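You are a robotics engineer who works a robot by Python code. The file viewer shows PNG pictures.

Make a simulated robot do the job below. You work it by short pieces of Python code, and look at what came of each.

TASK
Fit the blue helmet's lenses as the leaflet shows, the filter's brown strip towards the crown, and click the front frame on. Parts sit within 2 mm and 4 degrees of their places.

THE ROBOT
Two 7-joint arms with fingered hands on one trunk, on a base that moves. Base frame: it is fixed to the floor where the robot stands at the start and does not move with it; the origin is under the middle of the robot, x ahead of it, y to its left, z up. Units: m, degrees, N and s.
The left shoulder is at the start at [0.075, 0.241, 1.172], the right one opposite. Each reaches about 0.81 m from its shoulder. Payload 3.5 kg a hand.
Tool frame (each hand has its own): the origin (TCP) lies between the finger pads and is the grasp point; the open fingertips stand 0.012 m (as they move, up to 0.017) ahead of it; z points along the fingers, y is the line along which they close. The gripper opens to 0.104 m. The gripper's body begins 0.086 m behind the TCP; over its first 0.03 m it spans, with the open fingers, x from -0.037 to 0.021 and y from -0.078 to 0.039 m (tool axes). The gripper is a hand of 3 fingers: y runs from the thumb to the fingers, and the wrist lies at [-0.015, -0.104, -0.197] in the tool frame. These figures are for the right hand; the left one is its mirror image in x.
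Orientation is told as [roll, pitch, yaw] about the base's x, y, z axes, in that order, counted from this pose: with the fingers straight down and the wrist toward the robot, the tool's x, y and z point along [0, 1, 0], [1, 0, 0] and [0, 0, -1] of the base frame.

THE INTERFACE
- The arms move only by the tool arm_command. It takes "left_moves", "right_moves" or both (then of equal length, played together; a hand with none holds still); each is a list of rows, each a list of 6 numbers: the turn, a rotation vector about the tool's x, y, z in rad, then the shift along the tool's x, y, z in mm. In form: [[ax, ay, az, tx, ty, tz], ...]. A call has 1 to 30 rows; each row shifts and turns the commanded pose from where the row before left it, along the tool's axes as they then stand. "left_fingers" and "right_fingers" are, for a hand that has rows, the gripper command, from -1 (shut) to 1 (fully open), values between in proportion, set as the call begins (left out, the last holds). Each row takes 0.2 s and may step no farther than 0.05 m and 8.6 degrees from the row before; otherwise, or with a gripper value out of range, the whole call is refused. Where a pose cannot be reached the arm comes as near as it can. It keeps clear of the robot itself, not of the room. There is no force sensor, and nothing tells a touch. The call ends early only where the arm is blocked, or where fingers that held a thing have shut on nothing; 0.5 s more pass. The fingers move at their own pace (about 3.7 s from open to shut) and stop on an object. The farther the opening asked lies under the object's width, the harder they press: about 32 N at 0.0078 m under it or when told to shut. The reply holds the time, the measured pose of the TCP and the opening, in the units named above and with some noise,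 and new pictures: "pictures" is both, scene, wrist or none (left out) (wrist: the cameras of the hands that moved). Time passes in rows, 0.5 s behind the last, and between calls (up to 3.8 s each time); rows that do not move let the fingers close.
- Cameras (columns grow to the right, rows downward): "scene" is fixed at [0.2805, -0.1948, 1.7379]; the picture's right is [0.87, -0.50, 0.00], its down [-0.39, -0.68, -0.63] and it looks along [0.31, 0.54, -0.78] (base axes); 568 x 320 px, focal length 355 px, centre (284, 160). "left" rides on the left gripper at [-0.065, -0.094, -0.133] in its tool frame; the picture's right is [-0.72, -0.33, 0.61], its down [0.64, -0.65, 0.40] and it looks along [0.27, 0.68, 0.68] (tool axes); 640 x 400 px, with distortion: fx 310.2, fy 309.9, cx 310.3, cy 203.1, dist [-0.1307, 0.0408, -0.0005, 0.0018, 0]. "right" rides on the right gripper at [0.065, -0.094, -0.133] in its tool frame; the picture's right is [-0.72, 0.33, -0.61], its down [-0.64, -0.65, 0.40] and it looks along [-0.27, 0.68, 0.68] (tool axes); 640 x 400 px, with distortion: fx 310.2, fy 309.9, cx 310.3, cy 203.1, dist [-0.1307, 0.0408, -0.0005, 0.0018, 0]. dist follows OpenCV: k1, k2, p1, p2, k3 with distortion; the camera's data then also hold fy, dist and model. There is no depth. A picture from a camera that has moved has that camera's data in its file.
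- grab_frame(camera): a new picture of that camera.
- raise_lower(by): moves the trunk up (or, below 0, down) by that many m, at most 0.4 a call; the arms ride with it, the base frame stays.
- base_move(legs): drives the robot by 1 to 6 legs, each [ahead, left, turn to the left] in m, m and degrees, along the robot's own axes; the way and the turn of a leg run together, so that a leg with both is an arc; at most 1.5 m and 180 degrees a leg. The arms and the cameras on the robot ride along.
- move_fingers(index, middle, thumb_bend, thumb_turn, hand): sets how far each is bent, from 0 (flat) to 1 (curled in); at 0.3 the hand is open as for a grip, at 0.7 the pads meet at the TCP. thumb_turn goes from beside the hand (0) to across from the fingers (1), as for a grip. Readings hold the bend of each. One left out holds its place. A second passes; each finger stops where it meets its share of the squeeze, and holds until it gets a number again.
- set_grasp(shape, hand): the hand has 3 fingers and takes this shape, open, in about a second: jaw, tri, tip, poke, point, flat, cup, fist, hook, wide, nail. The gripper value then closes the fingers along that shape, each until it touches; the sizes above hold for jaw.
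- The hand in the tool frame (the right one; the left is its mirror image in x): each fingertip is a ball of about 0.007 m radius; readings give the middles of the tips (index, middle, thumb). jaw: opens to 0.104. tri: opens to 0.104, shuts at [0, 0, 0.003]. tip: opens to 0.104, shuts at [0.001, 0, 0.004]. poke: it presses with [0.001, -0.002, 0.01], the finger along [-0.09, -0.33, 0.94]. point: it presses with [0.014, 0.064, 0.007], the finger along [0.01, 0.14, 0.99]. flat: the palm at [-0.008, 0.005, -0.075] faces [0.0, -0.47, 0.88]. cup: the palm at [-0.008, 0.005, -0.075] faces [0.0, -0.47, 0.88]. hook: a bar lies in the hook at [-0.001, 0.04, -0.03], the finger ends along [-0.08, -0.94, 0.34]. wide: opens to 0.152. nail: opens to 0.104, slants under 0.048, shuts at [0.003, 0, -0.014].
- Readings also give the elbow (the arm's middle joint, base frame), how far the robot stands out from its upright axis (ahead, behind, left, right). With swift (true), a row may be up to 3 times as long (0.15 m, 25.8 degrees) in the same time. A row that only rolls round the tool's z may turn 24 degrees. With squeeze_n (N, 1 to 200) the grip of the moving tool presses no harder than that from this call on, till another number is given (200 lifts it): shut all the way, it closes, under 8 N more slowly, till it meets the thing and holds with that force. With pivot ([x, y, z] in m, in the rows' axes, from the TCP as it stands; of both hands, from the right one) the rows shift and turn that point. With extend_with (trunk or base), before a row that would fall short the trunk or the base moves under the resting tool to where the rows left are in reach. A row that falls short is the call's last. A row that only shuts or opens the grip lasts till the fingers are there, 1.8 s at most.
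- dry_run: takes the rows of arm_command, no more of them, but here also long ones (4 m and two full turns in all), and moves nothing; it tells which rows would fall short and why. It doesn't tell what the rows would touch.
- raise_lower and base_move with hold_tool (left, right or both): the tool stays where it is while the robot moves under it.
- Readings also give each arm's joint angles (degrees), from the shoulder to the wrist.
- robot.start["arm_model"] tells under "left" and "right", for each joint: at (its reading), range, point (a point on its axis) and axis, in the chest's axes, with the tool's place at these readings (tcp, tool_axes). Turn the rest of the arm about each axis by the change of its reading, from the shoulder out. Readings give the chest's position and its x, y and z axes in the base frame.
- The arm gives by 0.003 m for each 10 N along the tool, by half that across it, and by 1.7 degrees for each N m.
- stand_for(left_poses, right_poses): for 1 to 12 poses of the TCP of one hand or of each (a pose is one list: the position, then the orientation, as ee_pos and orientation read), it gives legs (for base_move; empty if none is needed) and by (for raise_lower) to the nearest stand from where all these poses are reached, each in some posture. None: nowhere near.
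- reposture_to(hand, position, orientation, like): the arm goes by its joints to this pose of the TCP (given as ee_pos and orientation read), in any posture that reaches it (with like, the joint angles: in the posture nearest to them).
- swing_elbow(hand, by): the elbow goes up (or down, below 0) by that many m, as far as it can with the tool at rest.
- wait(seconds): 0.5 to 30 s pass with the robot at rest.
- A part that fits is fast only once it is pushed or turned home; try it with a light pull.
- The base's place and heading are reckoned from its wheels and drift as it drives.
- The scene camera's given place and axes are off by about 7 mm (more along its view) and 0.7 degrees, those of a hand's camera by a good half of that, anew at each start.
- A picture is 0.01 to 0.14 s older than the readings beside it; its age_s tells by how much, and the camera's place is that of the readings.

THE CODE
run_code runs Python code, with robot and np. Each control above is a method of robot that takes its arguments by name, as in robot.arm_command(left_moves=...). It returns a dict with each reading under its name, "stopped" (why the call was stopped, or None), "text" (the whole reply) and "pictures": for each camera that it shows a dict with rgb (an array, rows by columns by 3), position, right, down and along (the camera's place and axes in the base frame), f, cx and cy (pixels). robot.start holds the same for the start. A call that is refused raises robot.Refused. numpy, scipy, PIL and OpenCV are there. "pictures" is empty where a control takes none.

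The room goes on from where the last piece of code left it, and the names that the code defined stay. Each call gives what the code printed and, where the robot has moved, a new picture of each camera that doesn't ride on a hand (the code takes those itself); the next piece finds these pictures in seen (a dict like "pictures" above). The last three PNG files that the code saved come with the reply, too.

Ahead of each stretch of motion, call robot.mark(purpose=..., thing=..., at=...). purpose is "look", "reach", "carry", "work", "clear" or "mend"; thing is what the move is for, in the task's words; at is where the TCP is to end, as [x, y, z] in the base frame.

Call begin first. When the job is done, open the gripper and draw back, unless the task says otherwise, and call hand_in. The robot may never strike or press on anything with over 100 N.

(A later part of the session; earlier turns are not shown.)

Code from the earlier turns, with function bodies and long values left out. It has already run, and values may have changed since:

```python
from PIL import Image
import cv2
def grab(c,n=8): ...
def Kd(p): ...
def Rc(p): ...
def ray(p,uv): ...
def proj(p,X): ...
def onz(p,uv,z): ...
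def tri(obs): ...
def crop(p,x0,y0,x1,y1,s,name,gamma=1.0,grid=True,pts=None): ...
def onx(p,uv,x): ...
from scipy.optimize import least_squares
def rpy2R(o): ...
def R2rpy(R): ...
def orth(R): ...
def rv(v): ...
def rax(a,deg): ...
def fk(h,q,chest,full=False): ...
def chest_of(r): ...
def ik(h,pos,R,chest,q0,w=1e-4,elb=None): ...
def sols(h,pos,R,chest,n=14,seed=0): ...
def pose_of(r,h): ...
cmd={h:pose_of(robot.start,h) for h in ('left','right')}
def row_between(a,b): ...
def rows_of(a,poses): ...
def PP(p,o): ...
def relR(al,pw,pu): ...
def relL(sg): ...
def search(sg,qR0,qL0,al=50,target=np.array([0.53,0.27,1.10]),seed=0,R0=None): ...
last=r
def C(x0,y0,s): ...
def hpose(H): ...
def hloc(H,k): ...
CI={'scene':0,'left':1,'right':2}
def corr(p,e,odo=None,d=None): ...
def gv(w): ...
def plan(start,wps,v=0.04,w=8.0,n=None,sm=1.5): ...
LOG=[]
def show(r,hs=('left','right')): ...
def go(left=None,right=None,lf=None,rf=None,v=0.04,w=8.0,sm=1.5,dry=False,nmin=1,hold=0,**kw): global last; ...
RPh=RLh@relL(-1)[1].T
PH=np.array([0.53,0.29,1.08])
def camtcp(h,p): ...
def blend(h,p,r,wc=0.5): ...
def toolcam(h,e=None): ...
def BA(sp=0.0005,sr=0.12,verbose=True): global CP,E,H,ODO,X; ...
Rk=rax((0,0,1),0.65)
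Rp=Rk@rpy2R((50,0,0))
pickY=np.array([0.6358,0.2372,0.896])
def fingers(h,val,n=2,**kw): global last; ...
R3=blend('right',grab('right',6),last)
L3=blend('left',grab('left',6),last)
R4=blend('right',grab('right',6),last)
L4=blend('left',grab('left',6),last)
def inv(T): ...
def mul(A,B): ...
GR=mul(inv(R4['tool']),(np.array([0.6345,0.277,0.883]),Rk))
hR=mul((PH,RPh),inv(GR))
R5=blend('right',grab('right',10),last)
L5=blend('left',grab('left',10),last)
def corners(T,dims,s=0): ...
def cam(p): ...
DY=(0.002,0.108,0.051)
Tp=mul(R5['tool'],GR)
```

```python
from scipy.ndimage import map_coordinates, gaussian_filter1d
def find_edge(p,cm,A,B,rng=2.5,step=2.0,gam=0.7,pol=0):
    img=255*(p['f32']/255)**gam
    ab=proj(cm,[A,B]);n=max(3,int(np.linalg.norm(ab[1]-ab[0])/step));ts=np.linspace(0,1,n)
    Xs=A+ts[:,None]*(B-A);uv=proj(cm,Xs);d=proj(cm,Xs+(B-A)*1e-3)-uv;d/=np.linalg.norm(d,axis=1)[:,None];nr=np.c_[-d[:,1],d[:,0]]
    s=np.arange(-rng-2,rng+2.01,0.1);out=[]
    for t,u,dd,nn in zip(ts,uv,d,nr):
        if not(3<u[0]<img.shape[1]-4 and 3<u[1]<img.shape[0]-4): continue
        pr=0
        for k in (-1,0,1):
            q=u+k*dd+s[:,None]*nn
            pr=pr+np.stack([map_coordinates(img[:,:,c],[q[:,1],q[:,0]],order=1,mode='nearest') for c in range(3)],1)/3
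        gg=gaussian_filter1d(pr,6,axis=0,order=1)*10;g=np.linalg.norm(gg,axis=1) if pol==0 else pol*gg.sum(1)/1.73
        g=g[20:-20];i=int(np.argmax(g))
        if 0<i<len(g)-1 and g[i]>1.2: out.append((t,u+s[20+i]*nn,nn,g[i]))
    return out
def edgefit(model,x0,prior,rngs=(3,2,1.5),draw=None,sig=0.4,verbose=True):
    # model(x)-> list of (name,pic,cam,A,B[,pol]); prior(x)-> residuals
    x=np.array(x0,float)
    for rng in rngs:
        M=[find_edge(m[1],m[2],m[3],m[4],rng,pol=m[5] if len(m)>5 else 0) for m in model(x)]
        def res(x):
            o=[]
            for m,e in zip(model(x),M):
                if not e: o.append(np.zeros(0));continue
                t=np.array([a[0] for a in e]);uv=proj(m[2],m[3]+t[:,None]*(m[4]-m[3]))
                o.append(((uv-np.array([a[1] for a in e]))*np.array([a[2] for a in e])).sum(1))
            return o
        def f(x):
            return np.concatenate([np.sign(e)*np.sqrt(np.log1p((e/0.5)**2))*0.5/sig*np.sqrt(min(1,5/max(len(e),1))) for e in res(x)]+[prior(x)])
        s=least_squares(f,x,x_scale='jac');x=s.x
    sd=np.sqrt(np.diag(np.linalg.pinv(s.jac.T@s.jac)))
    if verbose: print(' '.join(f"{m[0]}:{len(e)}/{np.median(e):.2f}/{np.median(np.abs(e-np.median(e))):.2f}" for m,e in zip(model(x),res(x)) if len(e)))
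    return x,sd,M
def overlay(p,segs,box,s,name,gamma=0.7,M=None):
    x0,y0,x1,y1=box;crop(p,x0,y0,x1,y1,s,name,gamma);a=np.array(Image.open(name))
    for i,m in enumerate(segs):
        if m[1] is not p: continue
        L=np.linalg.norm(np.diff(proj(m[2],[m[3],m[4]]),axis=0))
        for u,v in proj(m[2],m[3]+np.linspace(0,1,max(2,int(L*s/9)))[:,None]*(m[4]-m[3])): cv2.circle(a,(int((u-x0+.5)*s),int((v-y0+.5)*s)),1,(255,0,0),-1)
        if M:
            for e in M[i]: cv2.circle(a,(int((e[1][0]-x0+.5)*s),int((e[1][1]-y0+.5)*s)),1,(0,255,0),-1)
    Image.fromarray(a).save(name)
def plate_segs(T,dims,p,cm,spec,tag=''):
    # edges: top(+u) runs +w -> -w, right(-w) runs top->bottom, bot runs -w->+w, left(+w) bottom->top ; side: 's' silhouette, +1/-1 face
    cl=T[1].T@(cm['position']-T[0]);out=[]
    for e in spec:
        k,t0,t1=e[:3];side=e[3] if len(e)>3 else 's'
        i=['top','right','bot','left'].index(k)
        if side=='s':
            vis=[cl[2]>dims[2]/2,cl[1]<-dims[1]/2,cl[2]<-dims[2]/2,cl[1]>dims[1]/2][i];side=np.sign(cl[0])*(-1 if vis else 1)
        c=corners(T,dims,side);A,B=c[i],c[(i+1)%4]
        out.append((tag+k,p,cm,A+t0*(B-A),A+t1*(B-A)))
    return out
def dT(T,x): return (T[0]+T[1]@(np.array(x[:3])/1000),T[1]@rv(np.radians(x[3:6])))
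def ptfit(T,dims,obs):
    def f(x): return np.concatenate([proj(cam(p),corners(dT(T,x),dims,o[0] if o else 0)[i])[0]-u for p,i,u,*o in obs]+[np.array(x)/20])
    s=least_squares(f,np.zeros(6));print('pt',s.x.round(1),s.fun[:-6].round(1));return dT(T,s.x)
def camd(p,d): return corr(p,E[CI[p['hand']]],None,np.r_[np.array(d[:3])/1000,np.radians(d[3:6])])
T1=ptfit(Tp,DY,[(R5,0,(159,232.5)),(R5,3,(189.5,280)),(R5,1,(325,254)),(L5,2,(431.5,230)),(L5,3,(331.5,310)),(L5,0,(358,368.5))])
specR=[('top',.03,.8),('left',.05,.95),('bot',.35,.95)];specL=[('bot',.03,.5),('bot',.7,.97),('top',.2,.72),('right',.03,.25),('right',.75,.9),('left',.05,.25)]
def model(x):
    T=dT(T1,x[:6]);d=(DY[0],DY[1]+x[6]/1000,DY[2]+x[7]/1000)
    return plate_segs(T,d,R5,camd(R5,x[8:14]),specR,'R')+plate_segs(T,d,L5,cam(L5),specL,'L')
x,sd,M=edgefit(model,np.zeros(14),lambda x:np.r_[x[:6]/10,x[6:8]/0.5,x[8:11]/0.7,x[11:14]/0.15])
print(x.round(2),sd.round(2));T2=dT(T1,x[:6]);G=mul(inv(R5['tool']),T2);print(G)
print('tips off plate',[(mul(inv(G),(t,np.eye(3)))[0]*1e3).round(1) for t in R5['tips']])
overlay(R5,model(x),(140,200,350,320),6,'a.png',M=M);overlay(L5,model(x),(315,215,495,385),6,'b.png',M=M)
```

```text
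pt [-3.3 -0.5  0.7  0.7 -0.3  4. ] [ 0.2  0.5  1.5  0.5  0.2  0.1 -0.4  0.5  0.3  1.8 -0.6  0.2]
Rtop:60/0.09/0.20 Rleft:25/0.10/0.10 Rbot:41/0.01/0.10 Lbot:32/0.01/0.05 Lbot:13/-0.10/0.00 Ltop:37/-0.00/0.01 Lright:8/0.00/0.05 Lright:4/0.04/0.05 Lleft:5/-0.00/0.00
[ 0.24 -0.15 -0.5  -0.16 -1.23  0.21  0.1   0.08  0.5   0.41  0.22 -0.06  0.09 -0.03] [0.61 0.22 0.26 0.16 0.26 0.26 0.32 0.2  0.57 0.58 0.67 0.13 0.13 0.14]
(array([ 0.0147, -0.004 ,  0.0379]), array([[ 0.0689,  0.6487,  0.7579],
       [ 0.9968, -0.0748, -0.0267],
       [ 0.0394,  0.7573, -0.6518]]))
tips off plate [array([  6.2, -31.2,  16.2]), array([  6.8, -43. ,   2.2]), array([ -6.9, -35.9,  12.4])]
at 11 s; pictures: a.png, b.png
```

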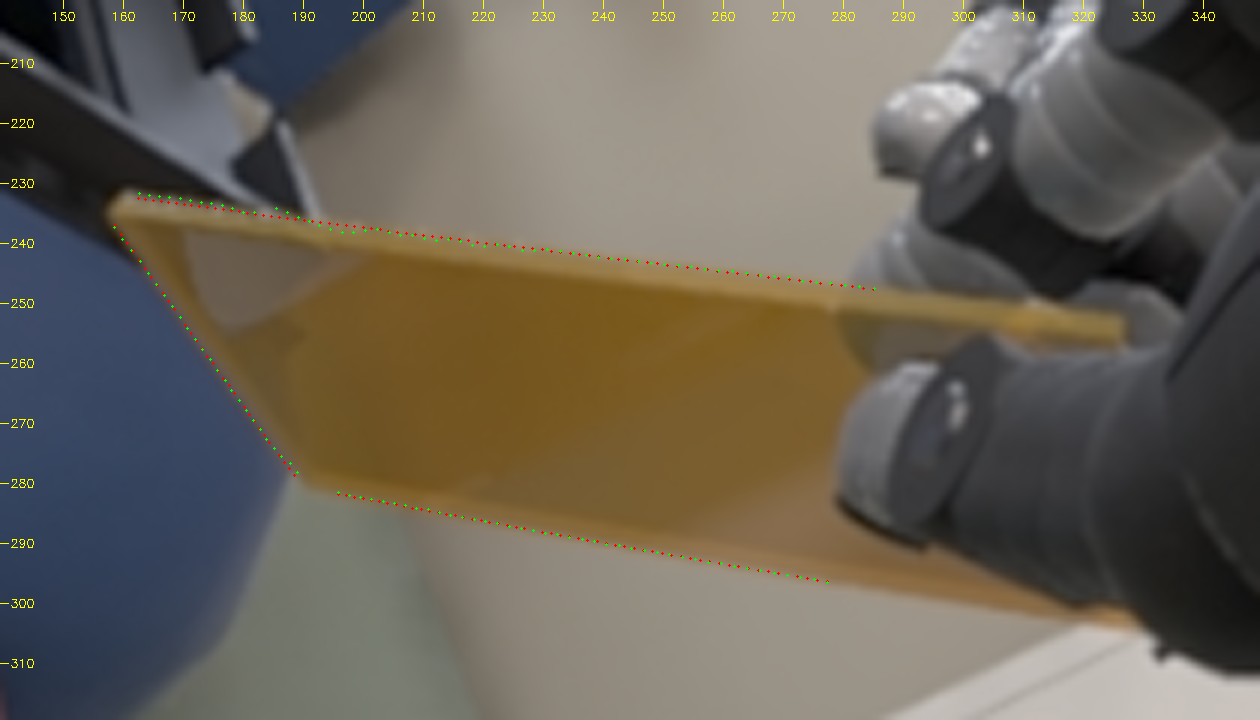

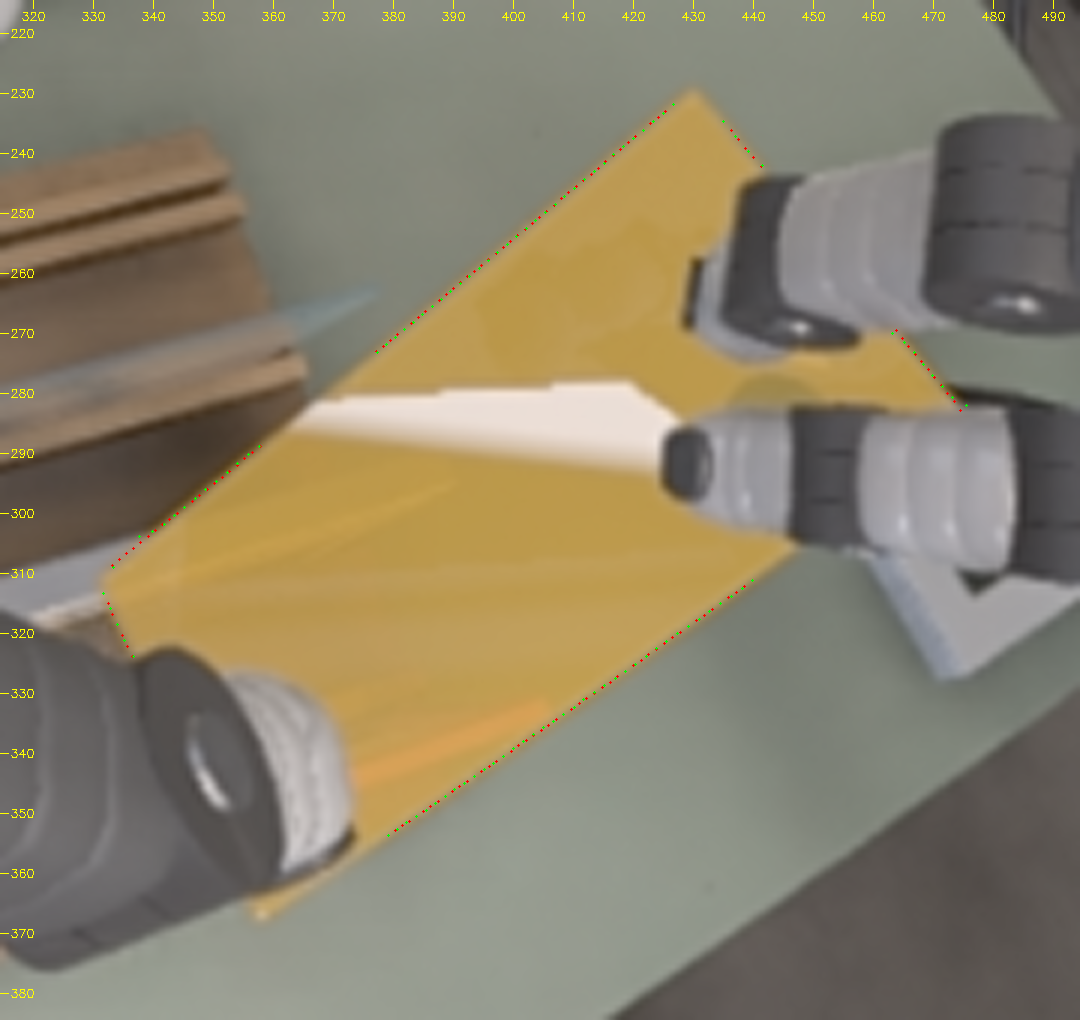

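```python
def left_on(T,sg,c):
    R=T[1]@relL(sg)[1];return (T[0]-R@np.array(c),R)
def tocmd(h,pic,T,c0=None):
    c0=cmd[h] if c0 is None else c0
    return (T[0]+c0[0]-pic['tool'][0],c0[1]@pic['tool'][1].T@T[1])
tl=tocmd('left',L5,left_on(T2,-1,(0.001,-0.0005,0.0043)))
print(tl[0],R2rpy(tl[1]))
robot.mark(purpose='reach',thing='yellow inner lens',at=tl[0].tolist())
r=go(left=[(tl[0]-0.03*tl[1][:,2],tl[1]),(tl[0],tl[1],0.015)],v=0.03)
R6=blend('right',grab('right',10),last);L6=blend('left',grab('left',10),last)
Tp=mul(R6['tool'],G)
def tipsW(p): return p['tool'][0]+p['tips']@p['tool'][1].T
print('left tips in plate',((tipsW(L6)-Tp[0])@Tp[1]*1e3).round(1))
crop(R6,120,120,400,340,5,'a.png',gamma=0.7,pts=proj(cam(R6),np.r_[corners(Tp,DY),tipsW(L6)]));crop(L6,140,130,520,400,4,'b.png',gamma=0.8,pts=proj(cam(L6),np.r_[corners(Tp,DY),tipsW(L6)]))
```

```text
[0.5308 0.2904 1.0831] [-48.6887  19.2829   1.7798]
6 rows t 12.7 stopped None
  left [0.5307 0.289  1.0839] [-48.7, 19.2, 1.7] err mm [-0.1 -1.4  0.8] deg [-0.  -0.1 -0.1] w 0.0682 q [64.0, 54.6, -32.7, 113.6, 87.5, -76.9, 73.7] 
    tips [[-0.0057, 0.0421, 0.0036], [0.0104, 0.0418, 0.0038], [0.0001, -0.0434, 0.0034]] bend [0.43, 0.43, 0.44, 0.99]
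left tips in plate [[  1.2  -7.1 -41.6]
 [  1.    9.  -41.3]
 [  1.3  -1.2  43.9]]
at 13 s; pictures: scene, a.png, b.png
```

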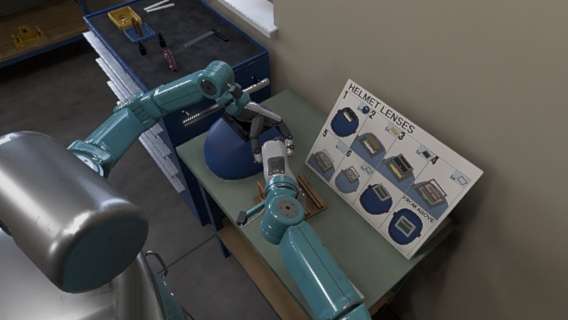

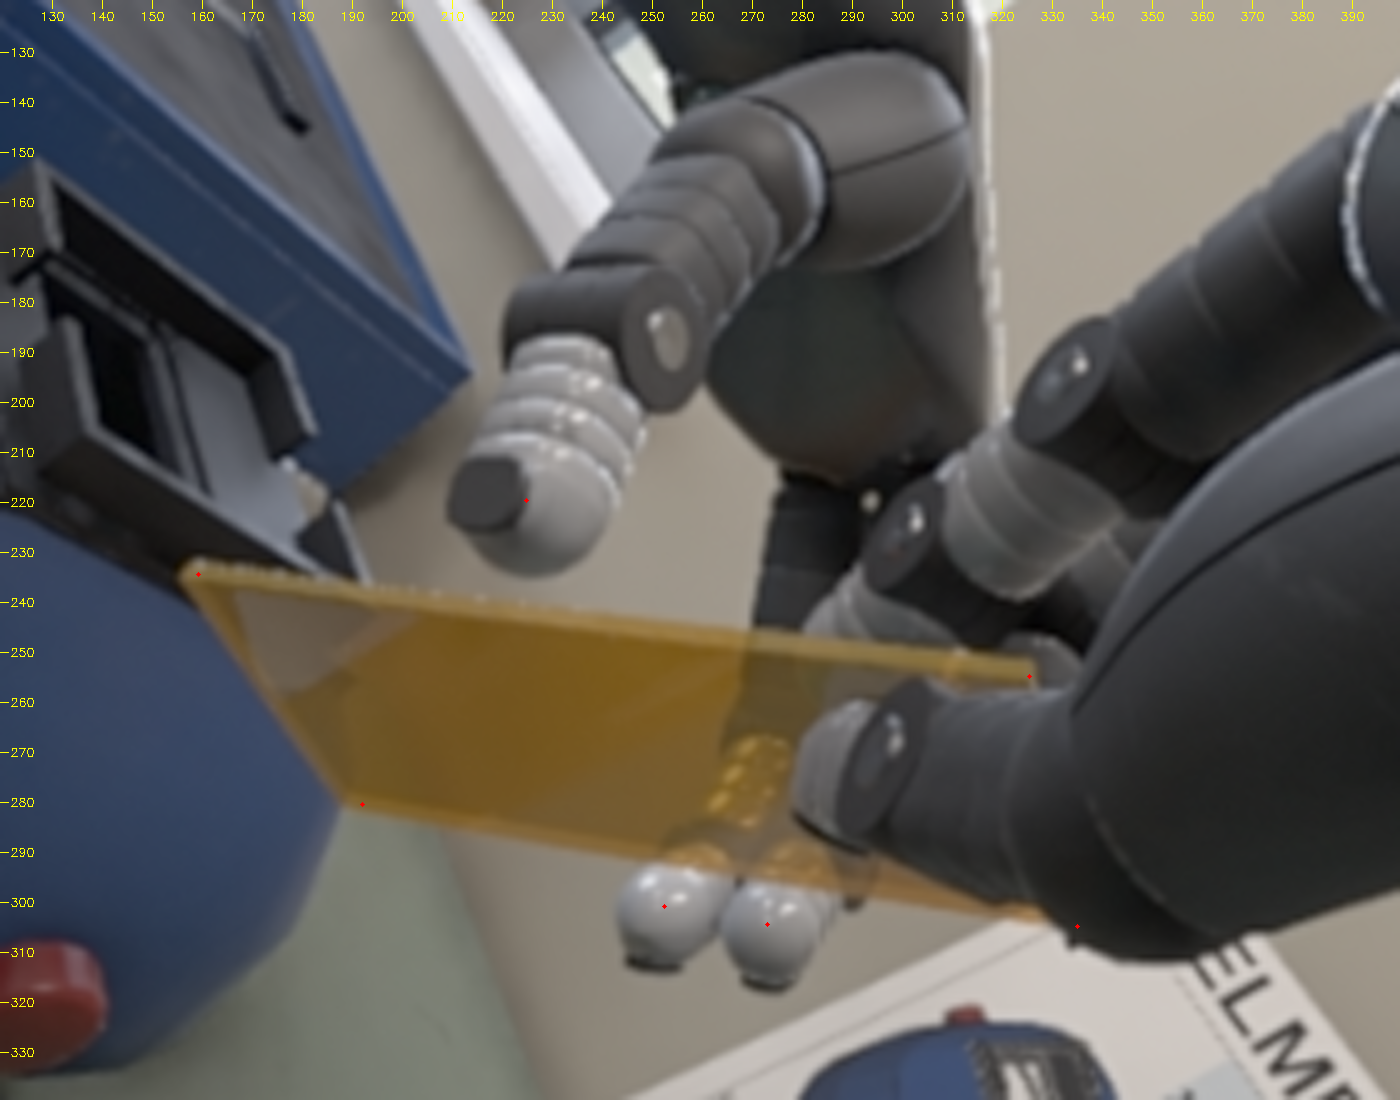

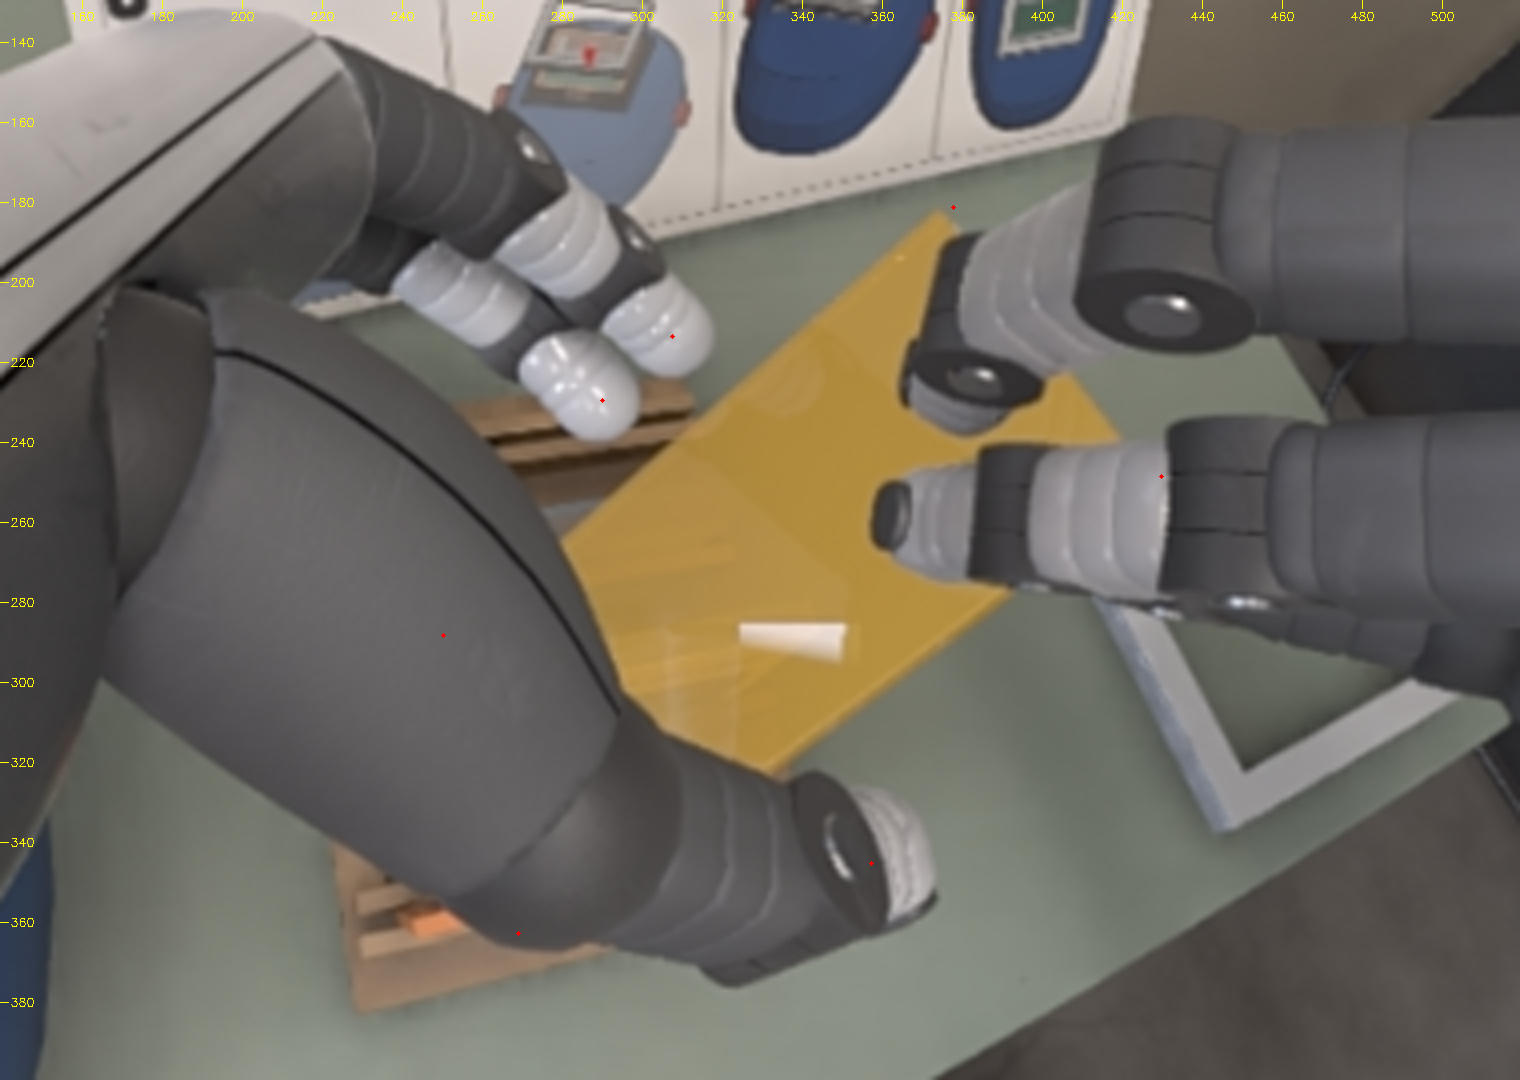

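```python
def refit(T1,D,Rp_,Lp_,specR,specL,tipobs=(),rngs=(4,2,1.5),boxR=None,boxL=None):
    def model(x):
        T=dT(T1,x[:6])
        return plate_segs(T,D,Rp_,camd(Rp_,x[6:12]),specR,'R')+plate_segs(T,D,Lp_,cam(Lp_),specL,'L')
    def pr(x):
        o=[x[:6]/10,x[6:9]/1.0,x[9:12]/0.2]
        for i,u in tipobs: o.append((proj(camd(Rp_,x[6:12]),tipsW(Lp_)[i])[0]-u)/0.6)
        return np.concatenate(o)
    x,sd,M=edgefit(model,np.zeros(12),pr,rngs);T=dT(T1,x[:6])
    print(x.round(2),sd[:6].round(2),'tipres',pr(x)[12:].round(1))
    print('left tips in plate',((tipsW(Lp_)-T[0])@T[1]*1e3).round(1).tolist());print('right tips in plate',((tipsW(Rp_)-T[0])@T[1]*1e3).round(1).tolist())
    if boxR: overlay(Rp_,model(x),boxR,4,'a.png',M=M)
    if boxL: overlay(Lp_,model(x),boxL,4,'b.png',M=M)
    return T
T3=refit(Tp,DY,R6,L6,specR,[('bot',.03,.7),('top',.28,.58),('right',.6,.85)],[(0,(273.7,305.7)),(1,(252.3,302.1)),(2,(226.9,219.9))],boxR=(140,200,350,330),boxL=(260,170,440,340))
print(mul(inv(R6['tool']),T3),G)
```

```text
Rtop:31/0.00/0.11 Rleft:25/0.15/0.08 Rbot:39/-0.13/0.29 Lbot:56/0.08/0.02 Ltop:18/0.06/0.10 Lright:4/-0.48/0.58
[ 0.34  1.38  0.93  0.36 -0.14  1.26 -1.03 -0.02  0.71  0.12  0.1  -0.14] [0.19 0.17 0.13 0.3  0.24 0.27] tipres [-0.3 -0.6  1.  -0.7 -1.9  0.4]
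left tips in plate [[0.6, -8.7, -42.4], [0.7, 7.4, -42.2], [1.0, -2.4, 43.0]]
right tips in plate [[5.2, -32.6, 15.5], [5.4, -44.5, 1.5], [-7.4, -36.3, 11.2]]
(array([ 0.0163, -0.0038,  0.0384]), array([[ 0.085 ,  0.6519,  0.7536],
       [ 0.9949, -0.0968, -0.0285],
       [ 0.0544,  0.7521, -0.6568]])) (array([ 0.0147, -0.004 ,  0.0379]), array([[ 0.0689,  0.6487,  0.7579],
       [ 0.9968, -0.0748, -0.0267],
       [ 0.0394,  0.7573, -0.6518]]))
at 13 s; pictures: a.png, b.png
```

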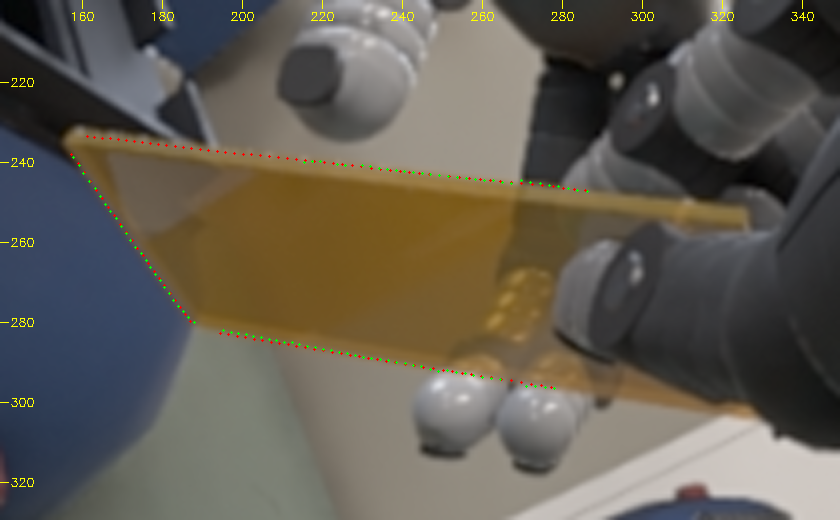

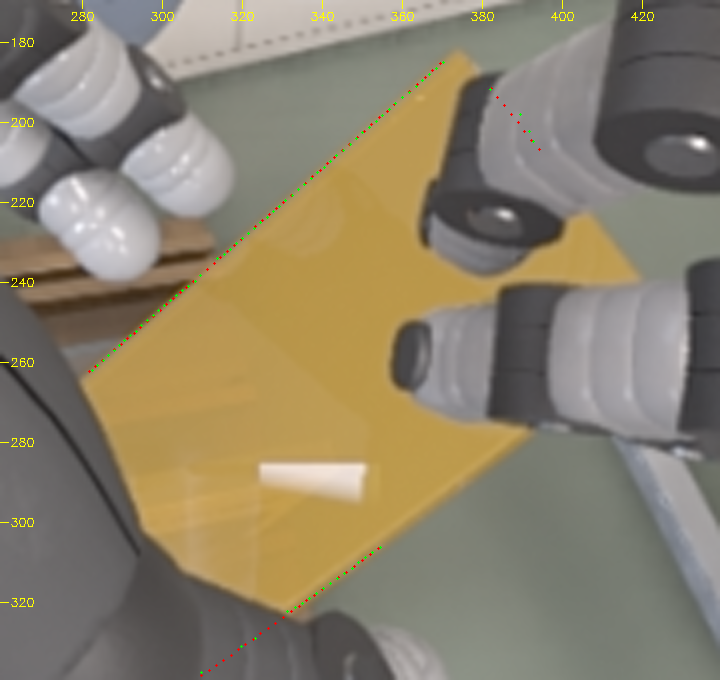

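```python
r=robot.arm_command(left_moves=[[0,0,0,0,0,0.5],[0.]*6,[0.]*6],left_fingers=-1,squeeze_n=8);last=r
cmd['left']=dT(cmd['left'],[0,0,.5,0,0,0]);LOG.append((r,dict(cmd)));show(r)
R7=blend('right',grab('right',10),last);L7=blend('left',grab('left',10),last)
crop(R7,120,120,400,340,5,'c.png',gamma=0.7)
T4=refit(T3,DY,R7,L7,[('top',.03,.3),('top',.65,.8),('left',.05,.95),('bot',.65,.95)],[('bot',.03,.35),('top',.52,.72),('right',.25,.42)],boxR=(140,200,350,330),boxL=(220,150,460,380))
```

```text
t 14.7 stopped None
  left [0.5308 0.2893 1.0839] [-48.7, 19.2, 1.7] err mm [ 0.1 -0.8  1.1] deg [-0.  -0.1 -0.1] w 0.0447 q [64.1, 54.5, -32.7, 113.5, 87.6, -76.9, 73.6] 
    tips [[-0.0062, 0.0295, 0.0036], [0.011, 0.0294, 0.0035], [0.0002, -0.033, 0.0022]] bend [0.53, 0.53, 0.52, 1.0]
  right [0.5268 0.2615 1.1129] [-12.7, -42.0, 71.1] err mm [-0.3 -1.5  1.7] deg [ 0.3 -0.   0.1] w 0.0 q [101.4, 21.6, -89.5, 112.2, -156.6, 31.6, -117.7] 
    tips [[0.0072, 0.0041, 0.004], [-0.0111, 0.0059, 0.0042], [0.0005, -0.008, 0.0033]] bend [0.7, 0.7, 0.7, 1.0]
Rtop:17/0.13/0.10 Rtop:13/0.00/0.10 Rleft:25/0.00/0.19 Rbot:19/0.08/0.00 Lbot:29/-0.01/0.02 Ltop:19/-0.04/0.19 Lright:5/-0.08/0.01
[-0.32  0.07  0.63  1.01  0.18 -0.18  0.33 -0.09  0.59  0.05  0.05 -0.01] [0.67 0.14 0.33 0.37 0.27 0.33] tipres []
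left tips in plate [[0.9, -9.7, -30.4], [1.3, 7.5, -30.7], [2.3, -1.8, 32.0]]
right tips in plate [[5.5, -32.3, 15.5], [5.9, -44.5, 1.8], [-7.1, -36.2, 11.3]]
at 15 s; pictures: scene, c.png, a.png, b.png
```

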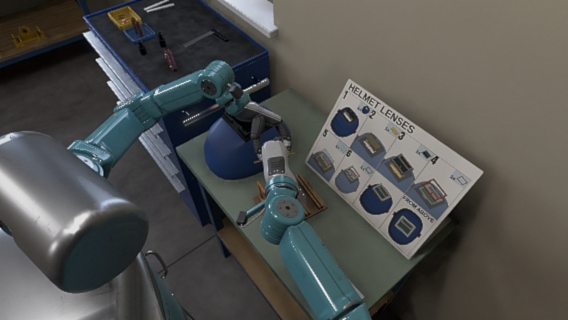

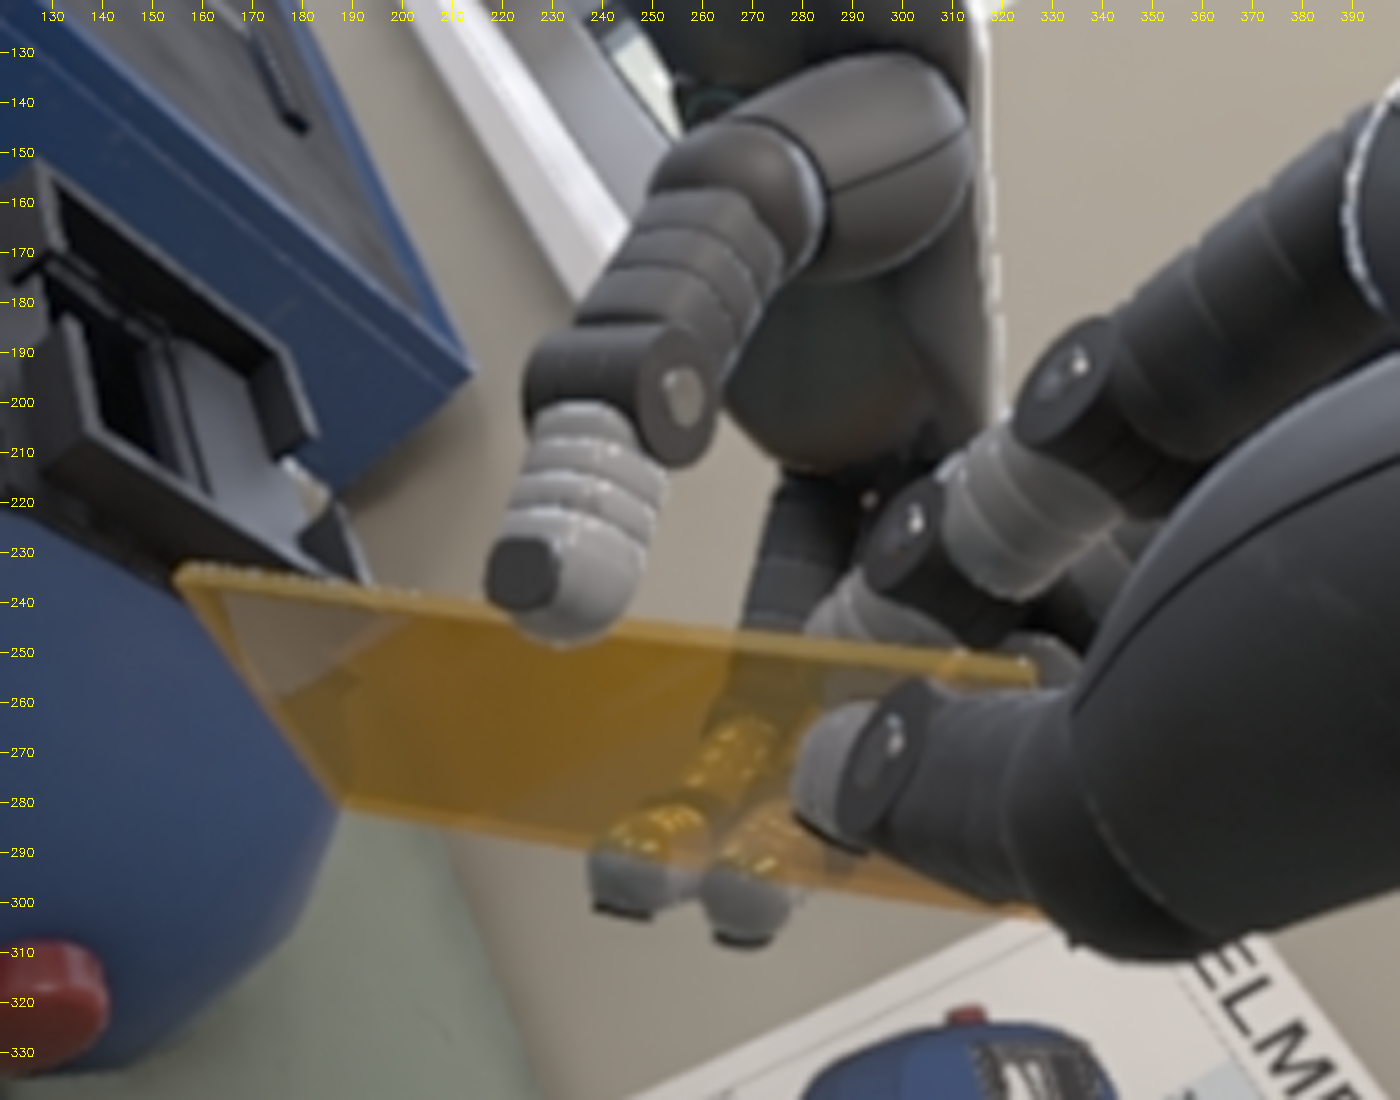

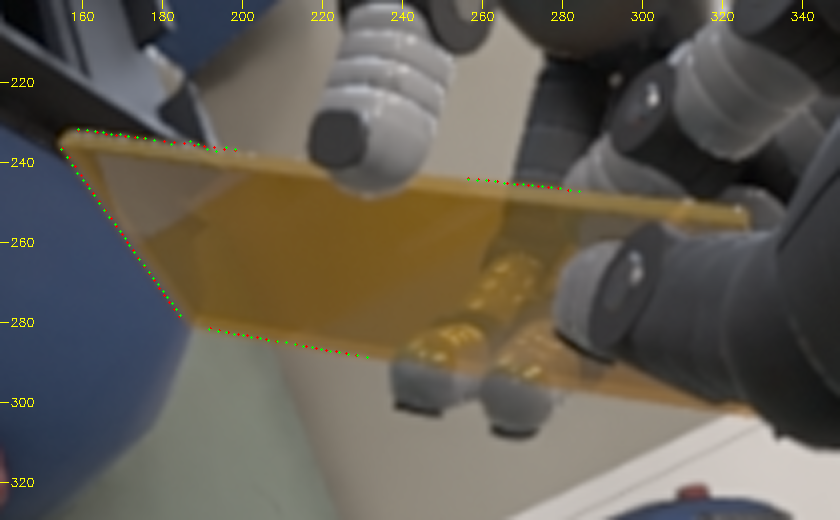

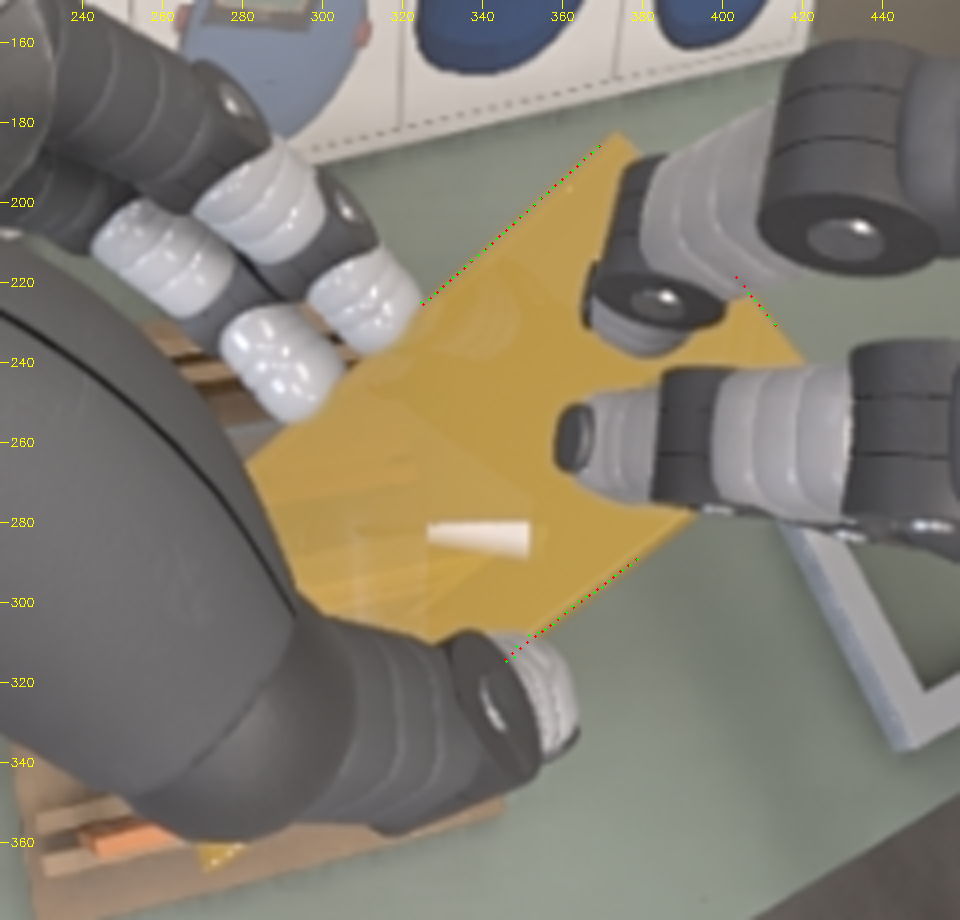

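```python
robot.mark(purpose='clear',thing='yellow inner lens',at=cmd['right'][0].tolist())
r=fingers('right',gv(0.019),n=2);show(r,['left'])
R8=blend('right',grab('right',10),last);L8=blend('left',grab('left',10),last)
T5=refit(T4,DY,R8,L8,[('top',.03,.3),('top',.65,.95),('left',.05,.95),('bot',.65,.95)],[('bot',.03,.35),('top',.52,.72),('right',.25,.42)],boxR=(140,200,350,330),boxL=(220,150,460,380))
```

```text
t 16.3 stopped stopped in row 2 (left hand): the held thing left the tool; the commanded pose is now the measured one
  right [0.527  0.2615 1.1129] [-12.8, -41.8, 71.1] err mm [-0.1 -1.5  1.7] deg [ 0.1 -0.   0. ] w 0.0183 q [101.4, 21.6, -89.5, 112.1, -156.6, 31.6, -117.7] 
    tips [[0.0058, 0.0154, 0.004], [-0.0106, 0.0165, 0.004], [0.0002, -0.018, 0.0032]] bend [0.63, 0.63, 0.63, 1.0]
t 16.3 stopped stopped in row 2 (left hand): the held thing left the tool; the commanded pose is now the measured one
  left [0.5307 0.2892 1.084 ] [-48.7, 19.2, 1.7] err mm [ 0.  -0.9  1.2] deg [-0.  -0.1 -0.1] w 0.0304 q [64.0, 54.6, -32.7, 113.6, 87.6, -76.9, 73.7] 
    tips [[-0.006, 0.018, 0.0039], [0.0115, 0.0211, 0.0029], [-0.0013, -0.0188, 0.0015]] bend [0.62, 0.6, 0.59, 1.0]
Rtop:9/-0.15/0.60 Rtop:14/0.03/0.35 Rleft:5/-0.07/0.91 Rbot:8/-0.04/0.25 Lbot:4/0.21/0.55 Ltop:1/0.07/0.00 Lright:3/0.07/0.70
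[ 0.53 -0.77 -0.85 -2.97 -2.75  0.18 -0.21  0.22 -0.24 -0.05 -0.04  0.02] [0.98 0.21 0.42 0.56 0.31 0.46] tipres []
left tips in plate [[-0.9, -7.5, -18.3], [0.3, 10.0, -21.0], [3.3, -3.9, 18.4]]
right tips in plate [[16.7, -34.3, 12.4], [15.8, -44.7, -0.3], [-17.1, -35.3, 11.2]]
at 18 s; pictures: scene, a.png, b.png
```

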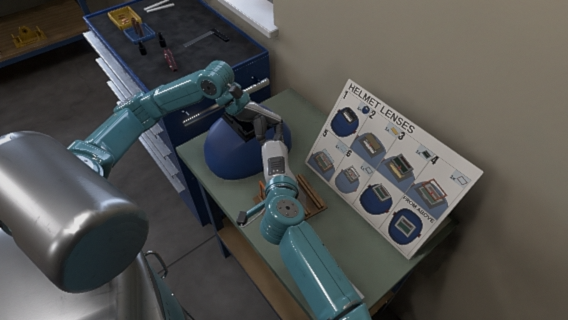

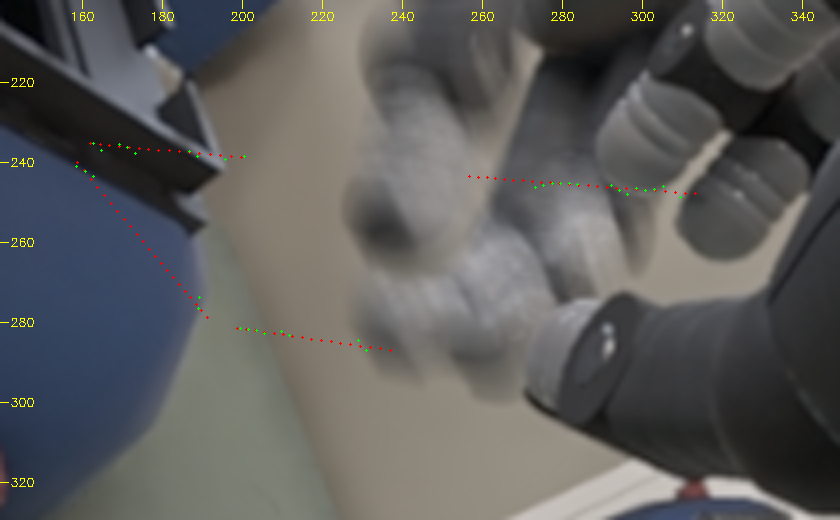

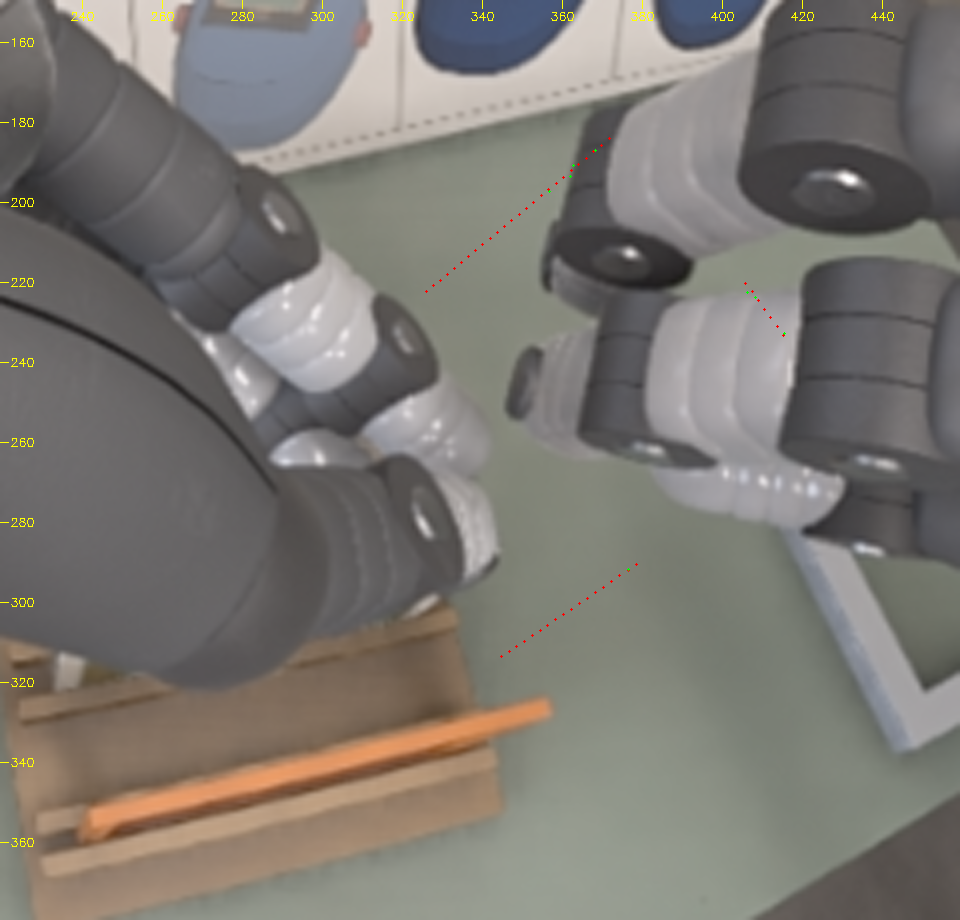

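```python
S9=grab('scene',8);R9=blend('right',grab('right',10),last);L9=blend('left',grab('left',10),last)
crop(S9,120,70,420,320,5,'a.png',gamma=0.7);crop(R9,0,0,640,400,2,'b.png',gamma=0.7);crop(L9,0,0,640,400,2,'c.png',gamma=0.7)
```

```text
at 18 s; pictures: a.png, b.png, c.png
```

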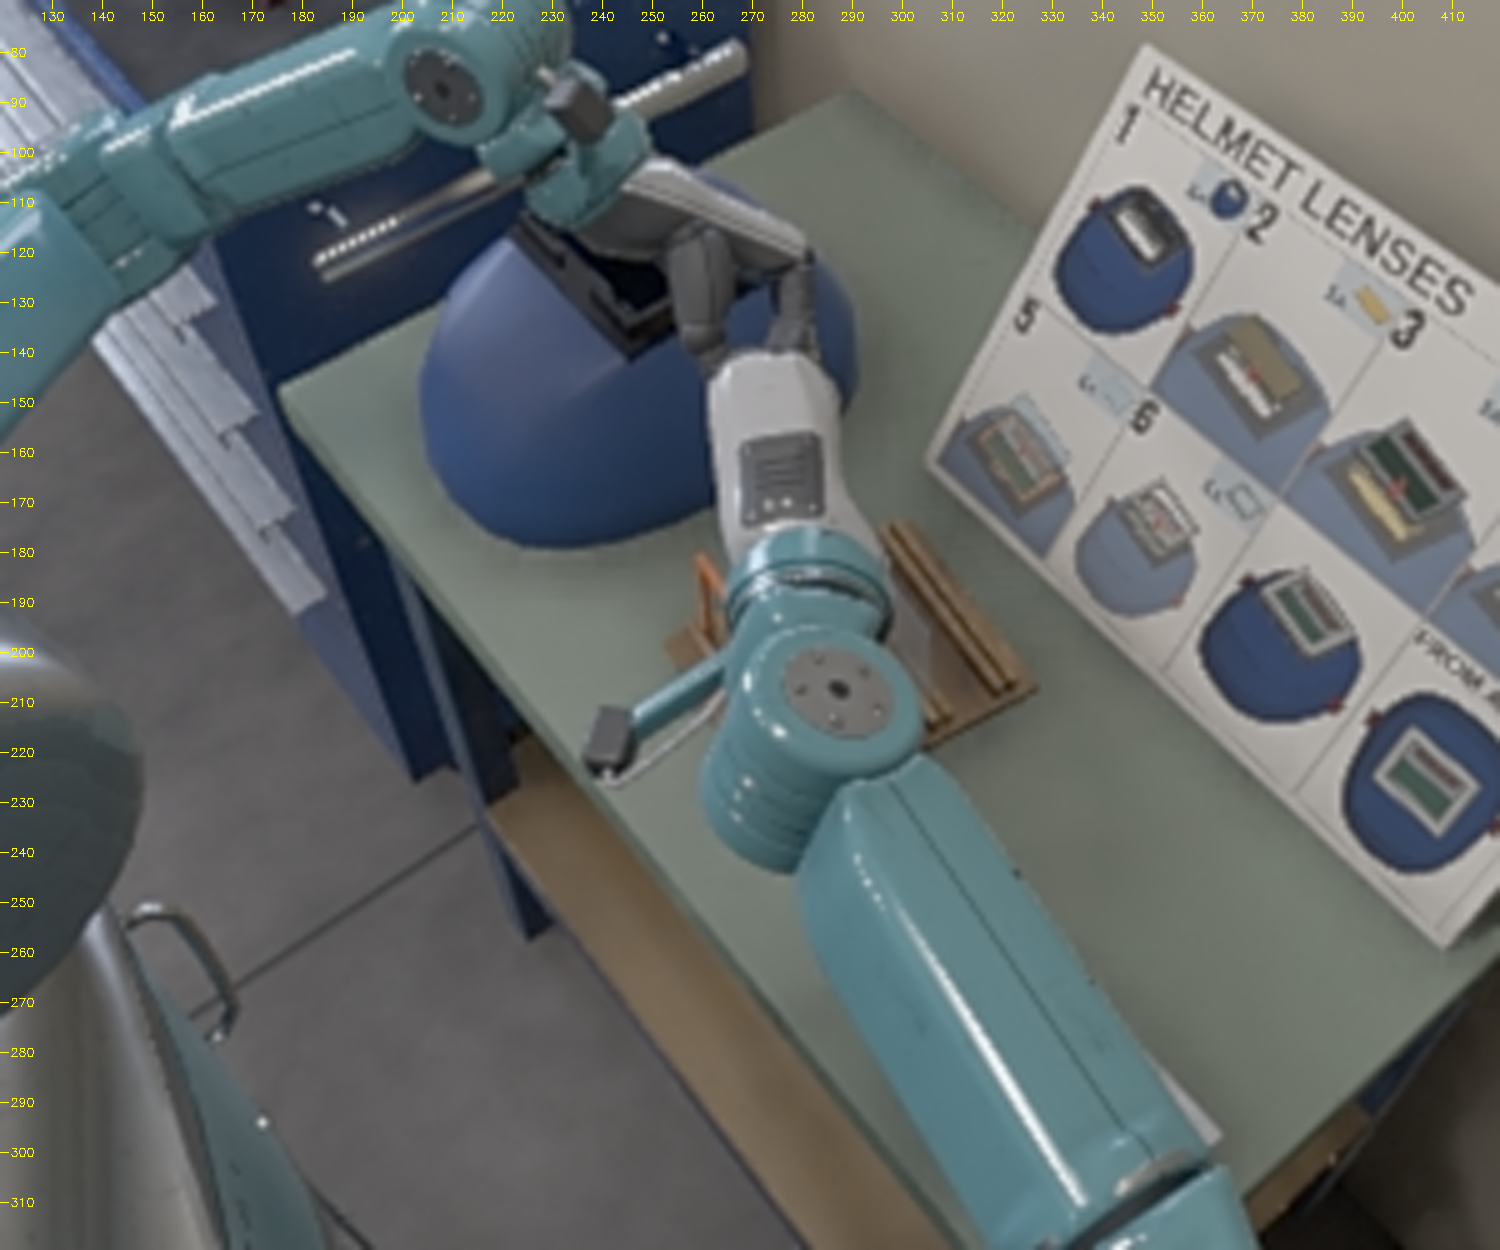

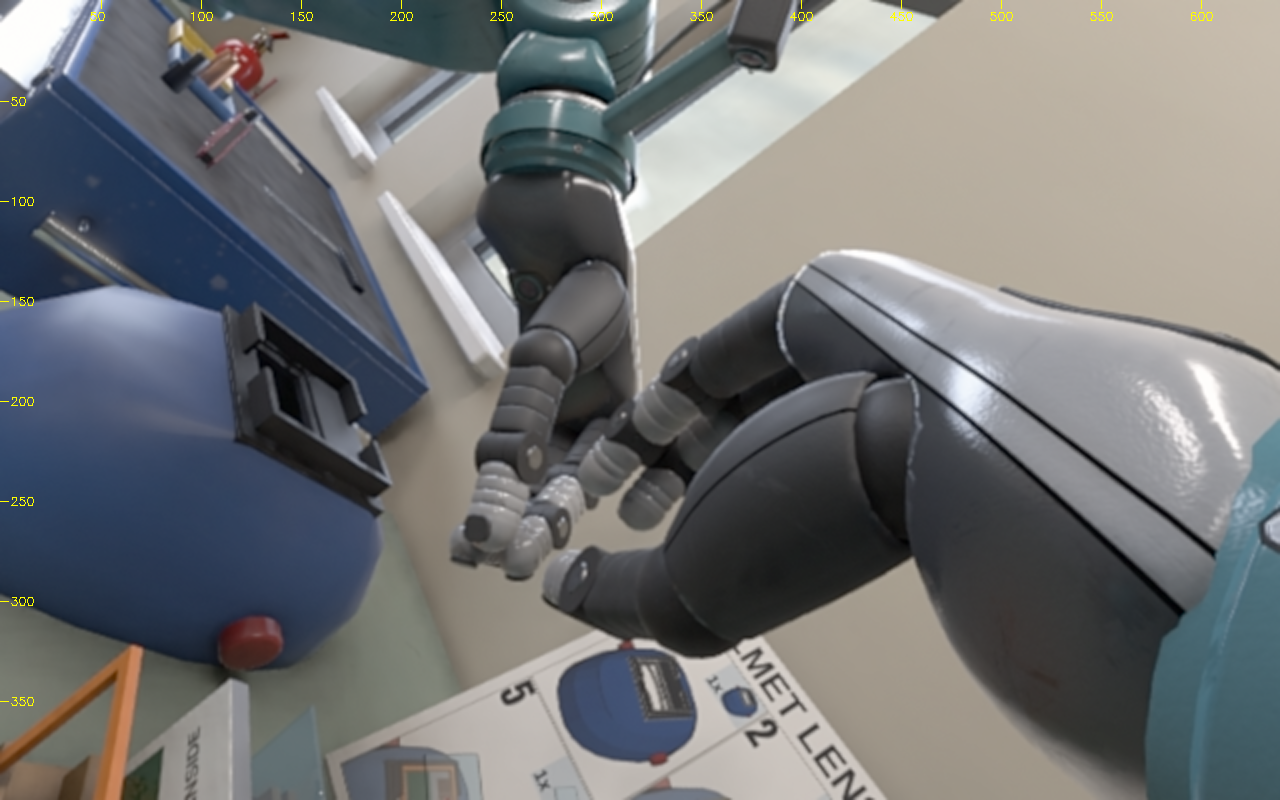

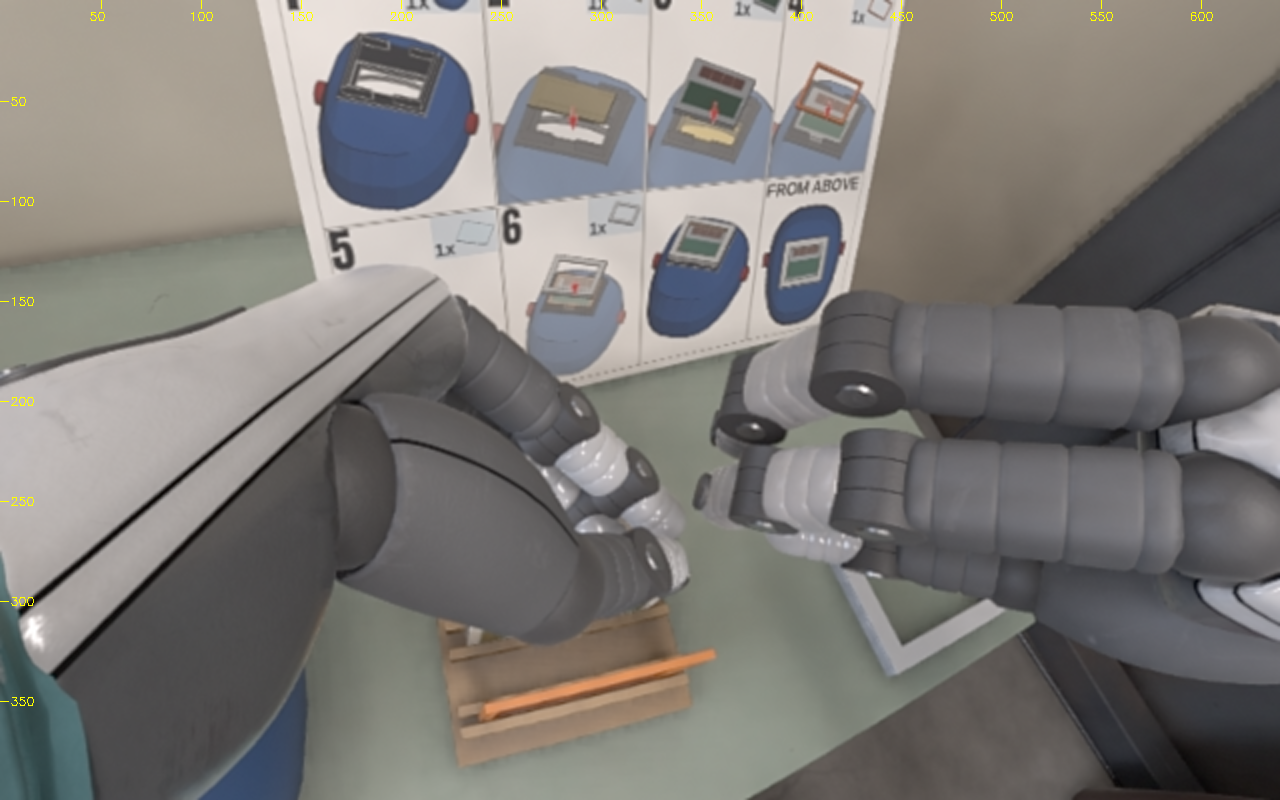

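```python
crop(S9,0,0,568,320,3,'a.png',gamma=0.6)
crop(R9,0,300,200,400,7,'b.png',gamma=0.7);crop(L9,200,270,380,400,8,'c.png',gamma=0.7)
```

```text
at 18 s; pictures: a.png, b.png, c.png
```

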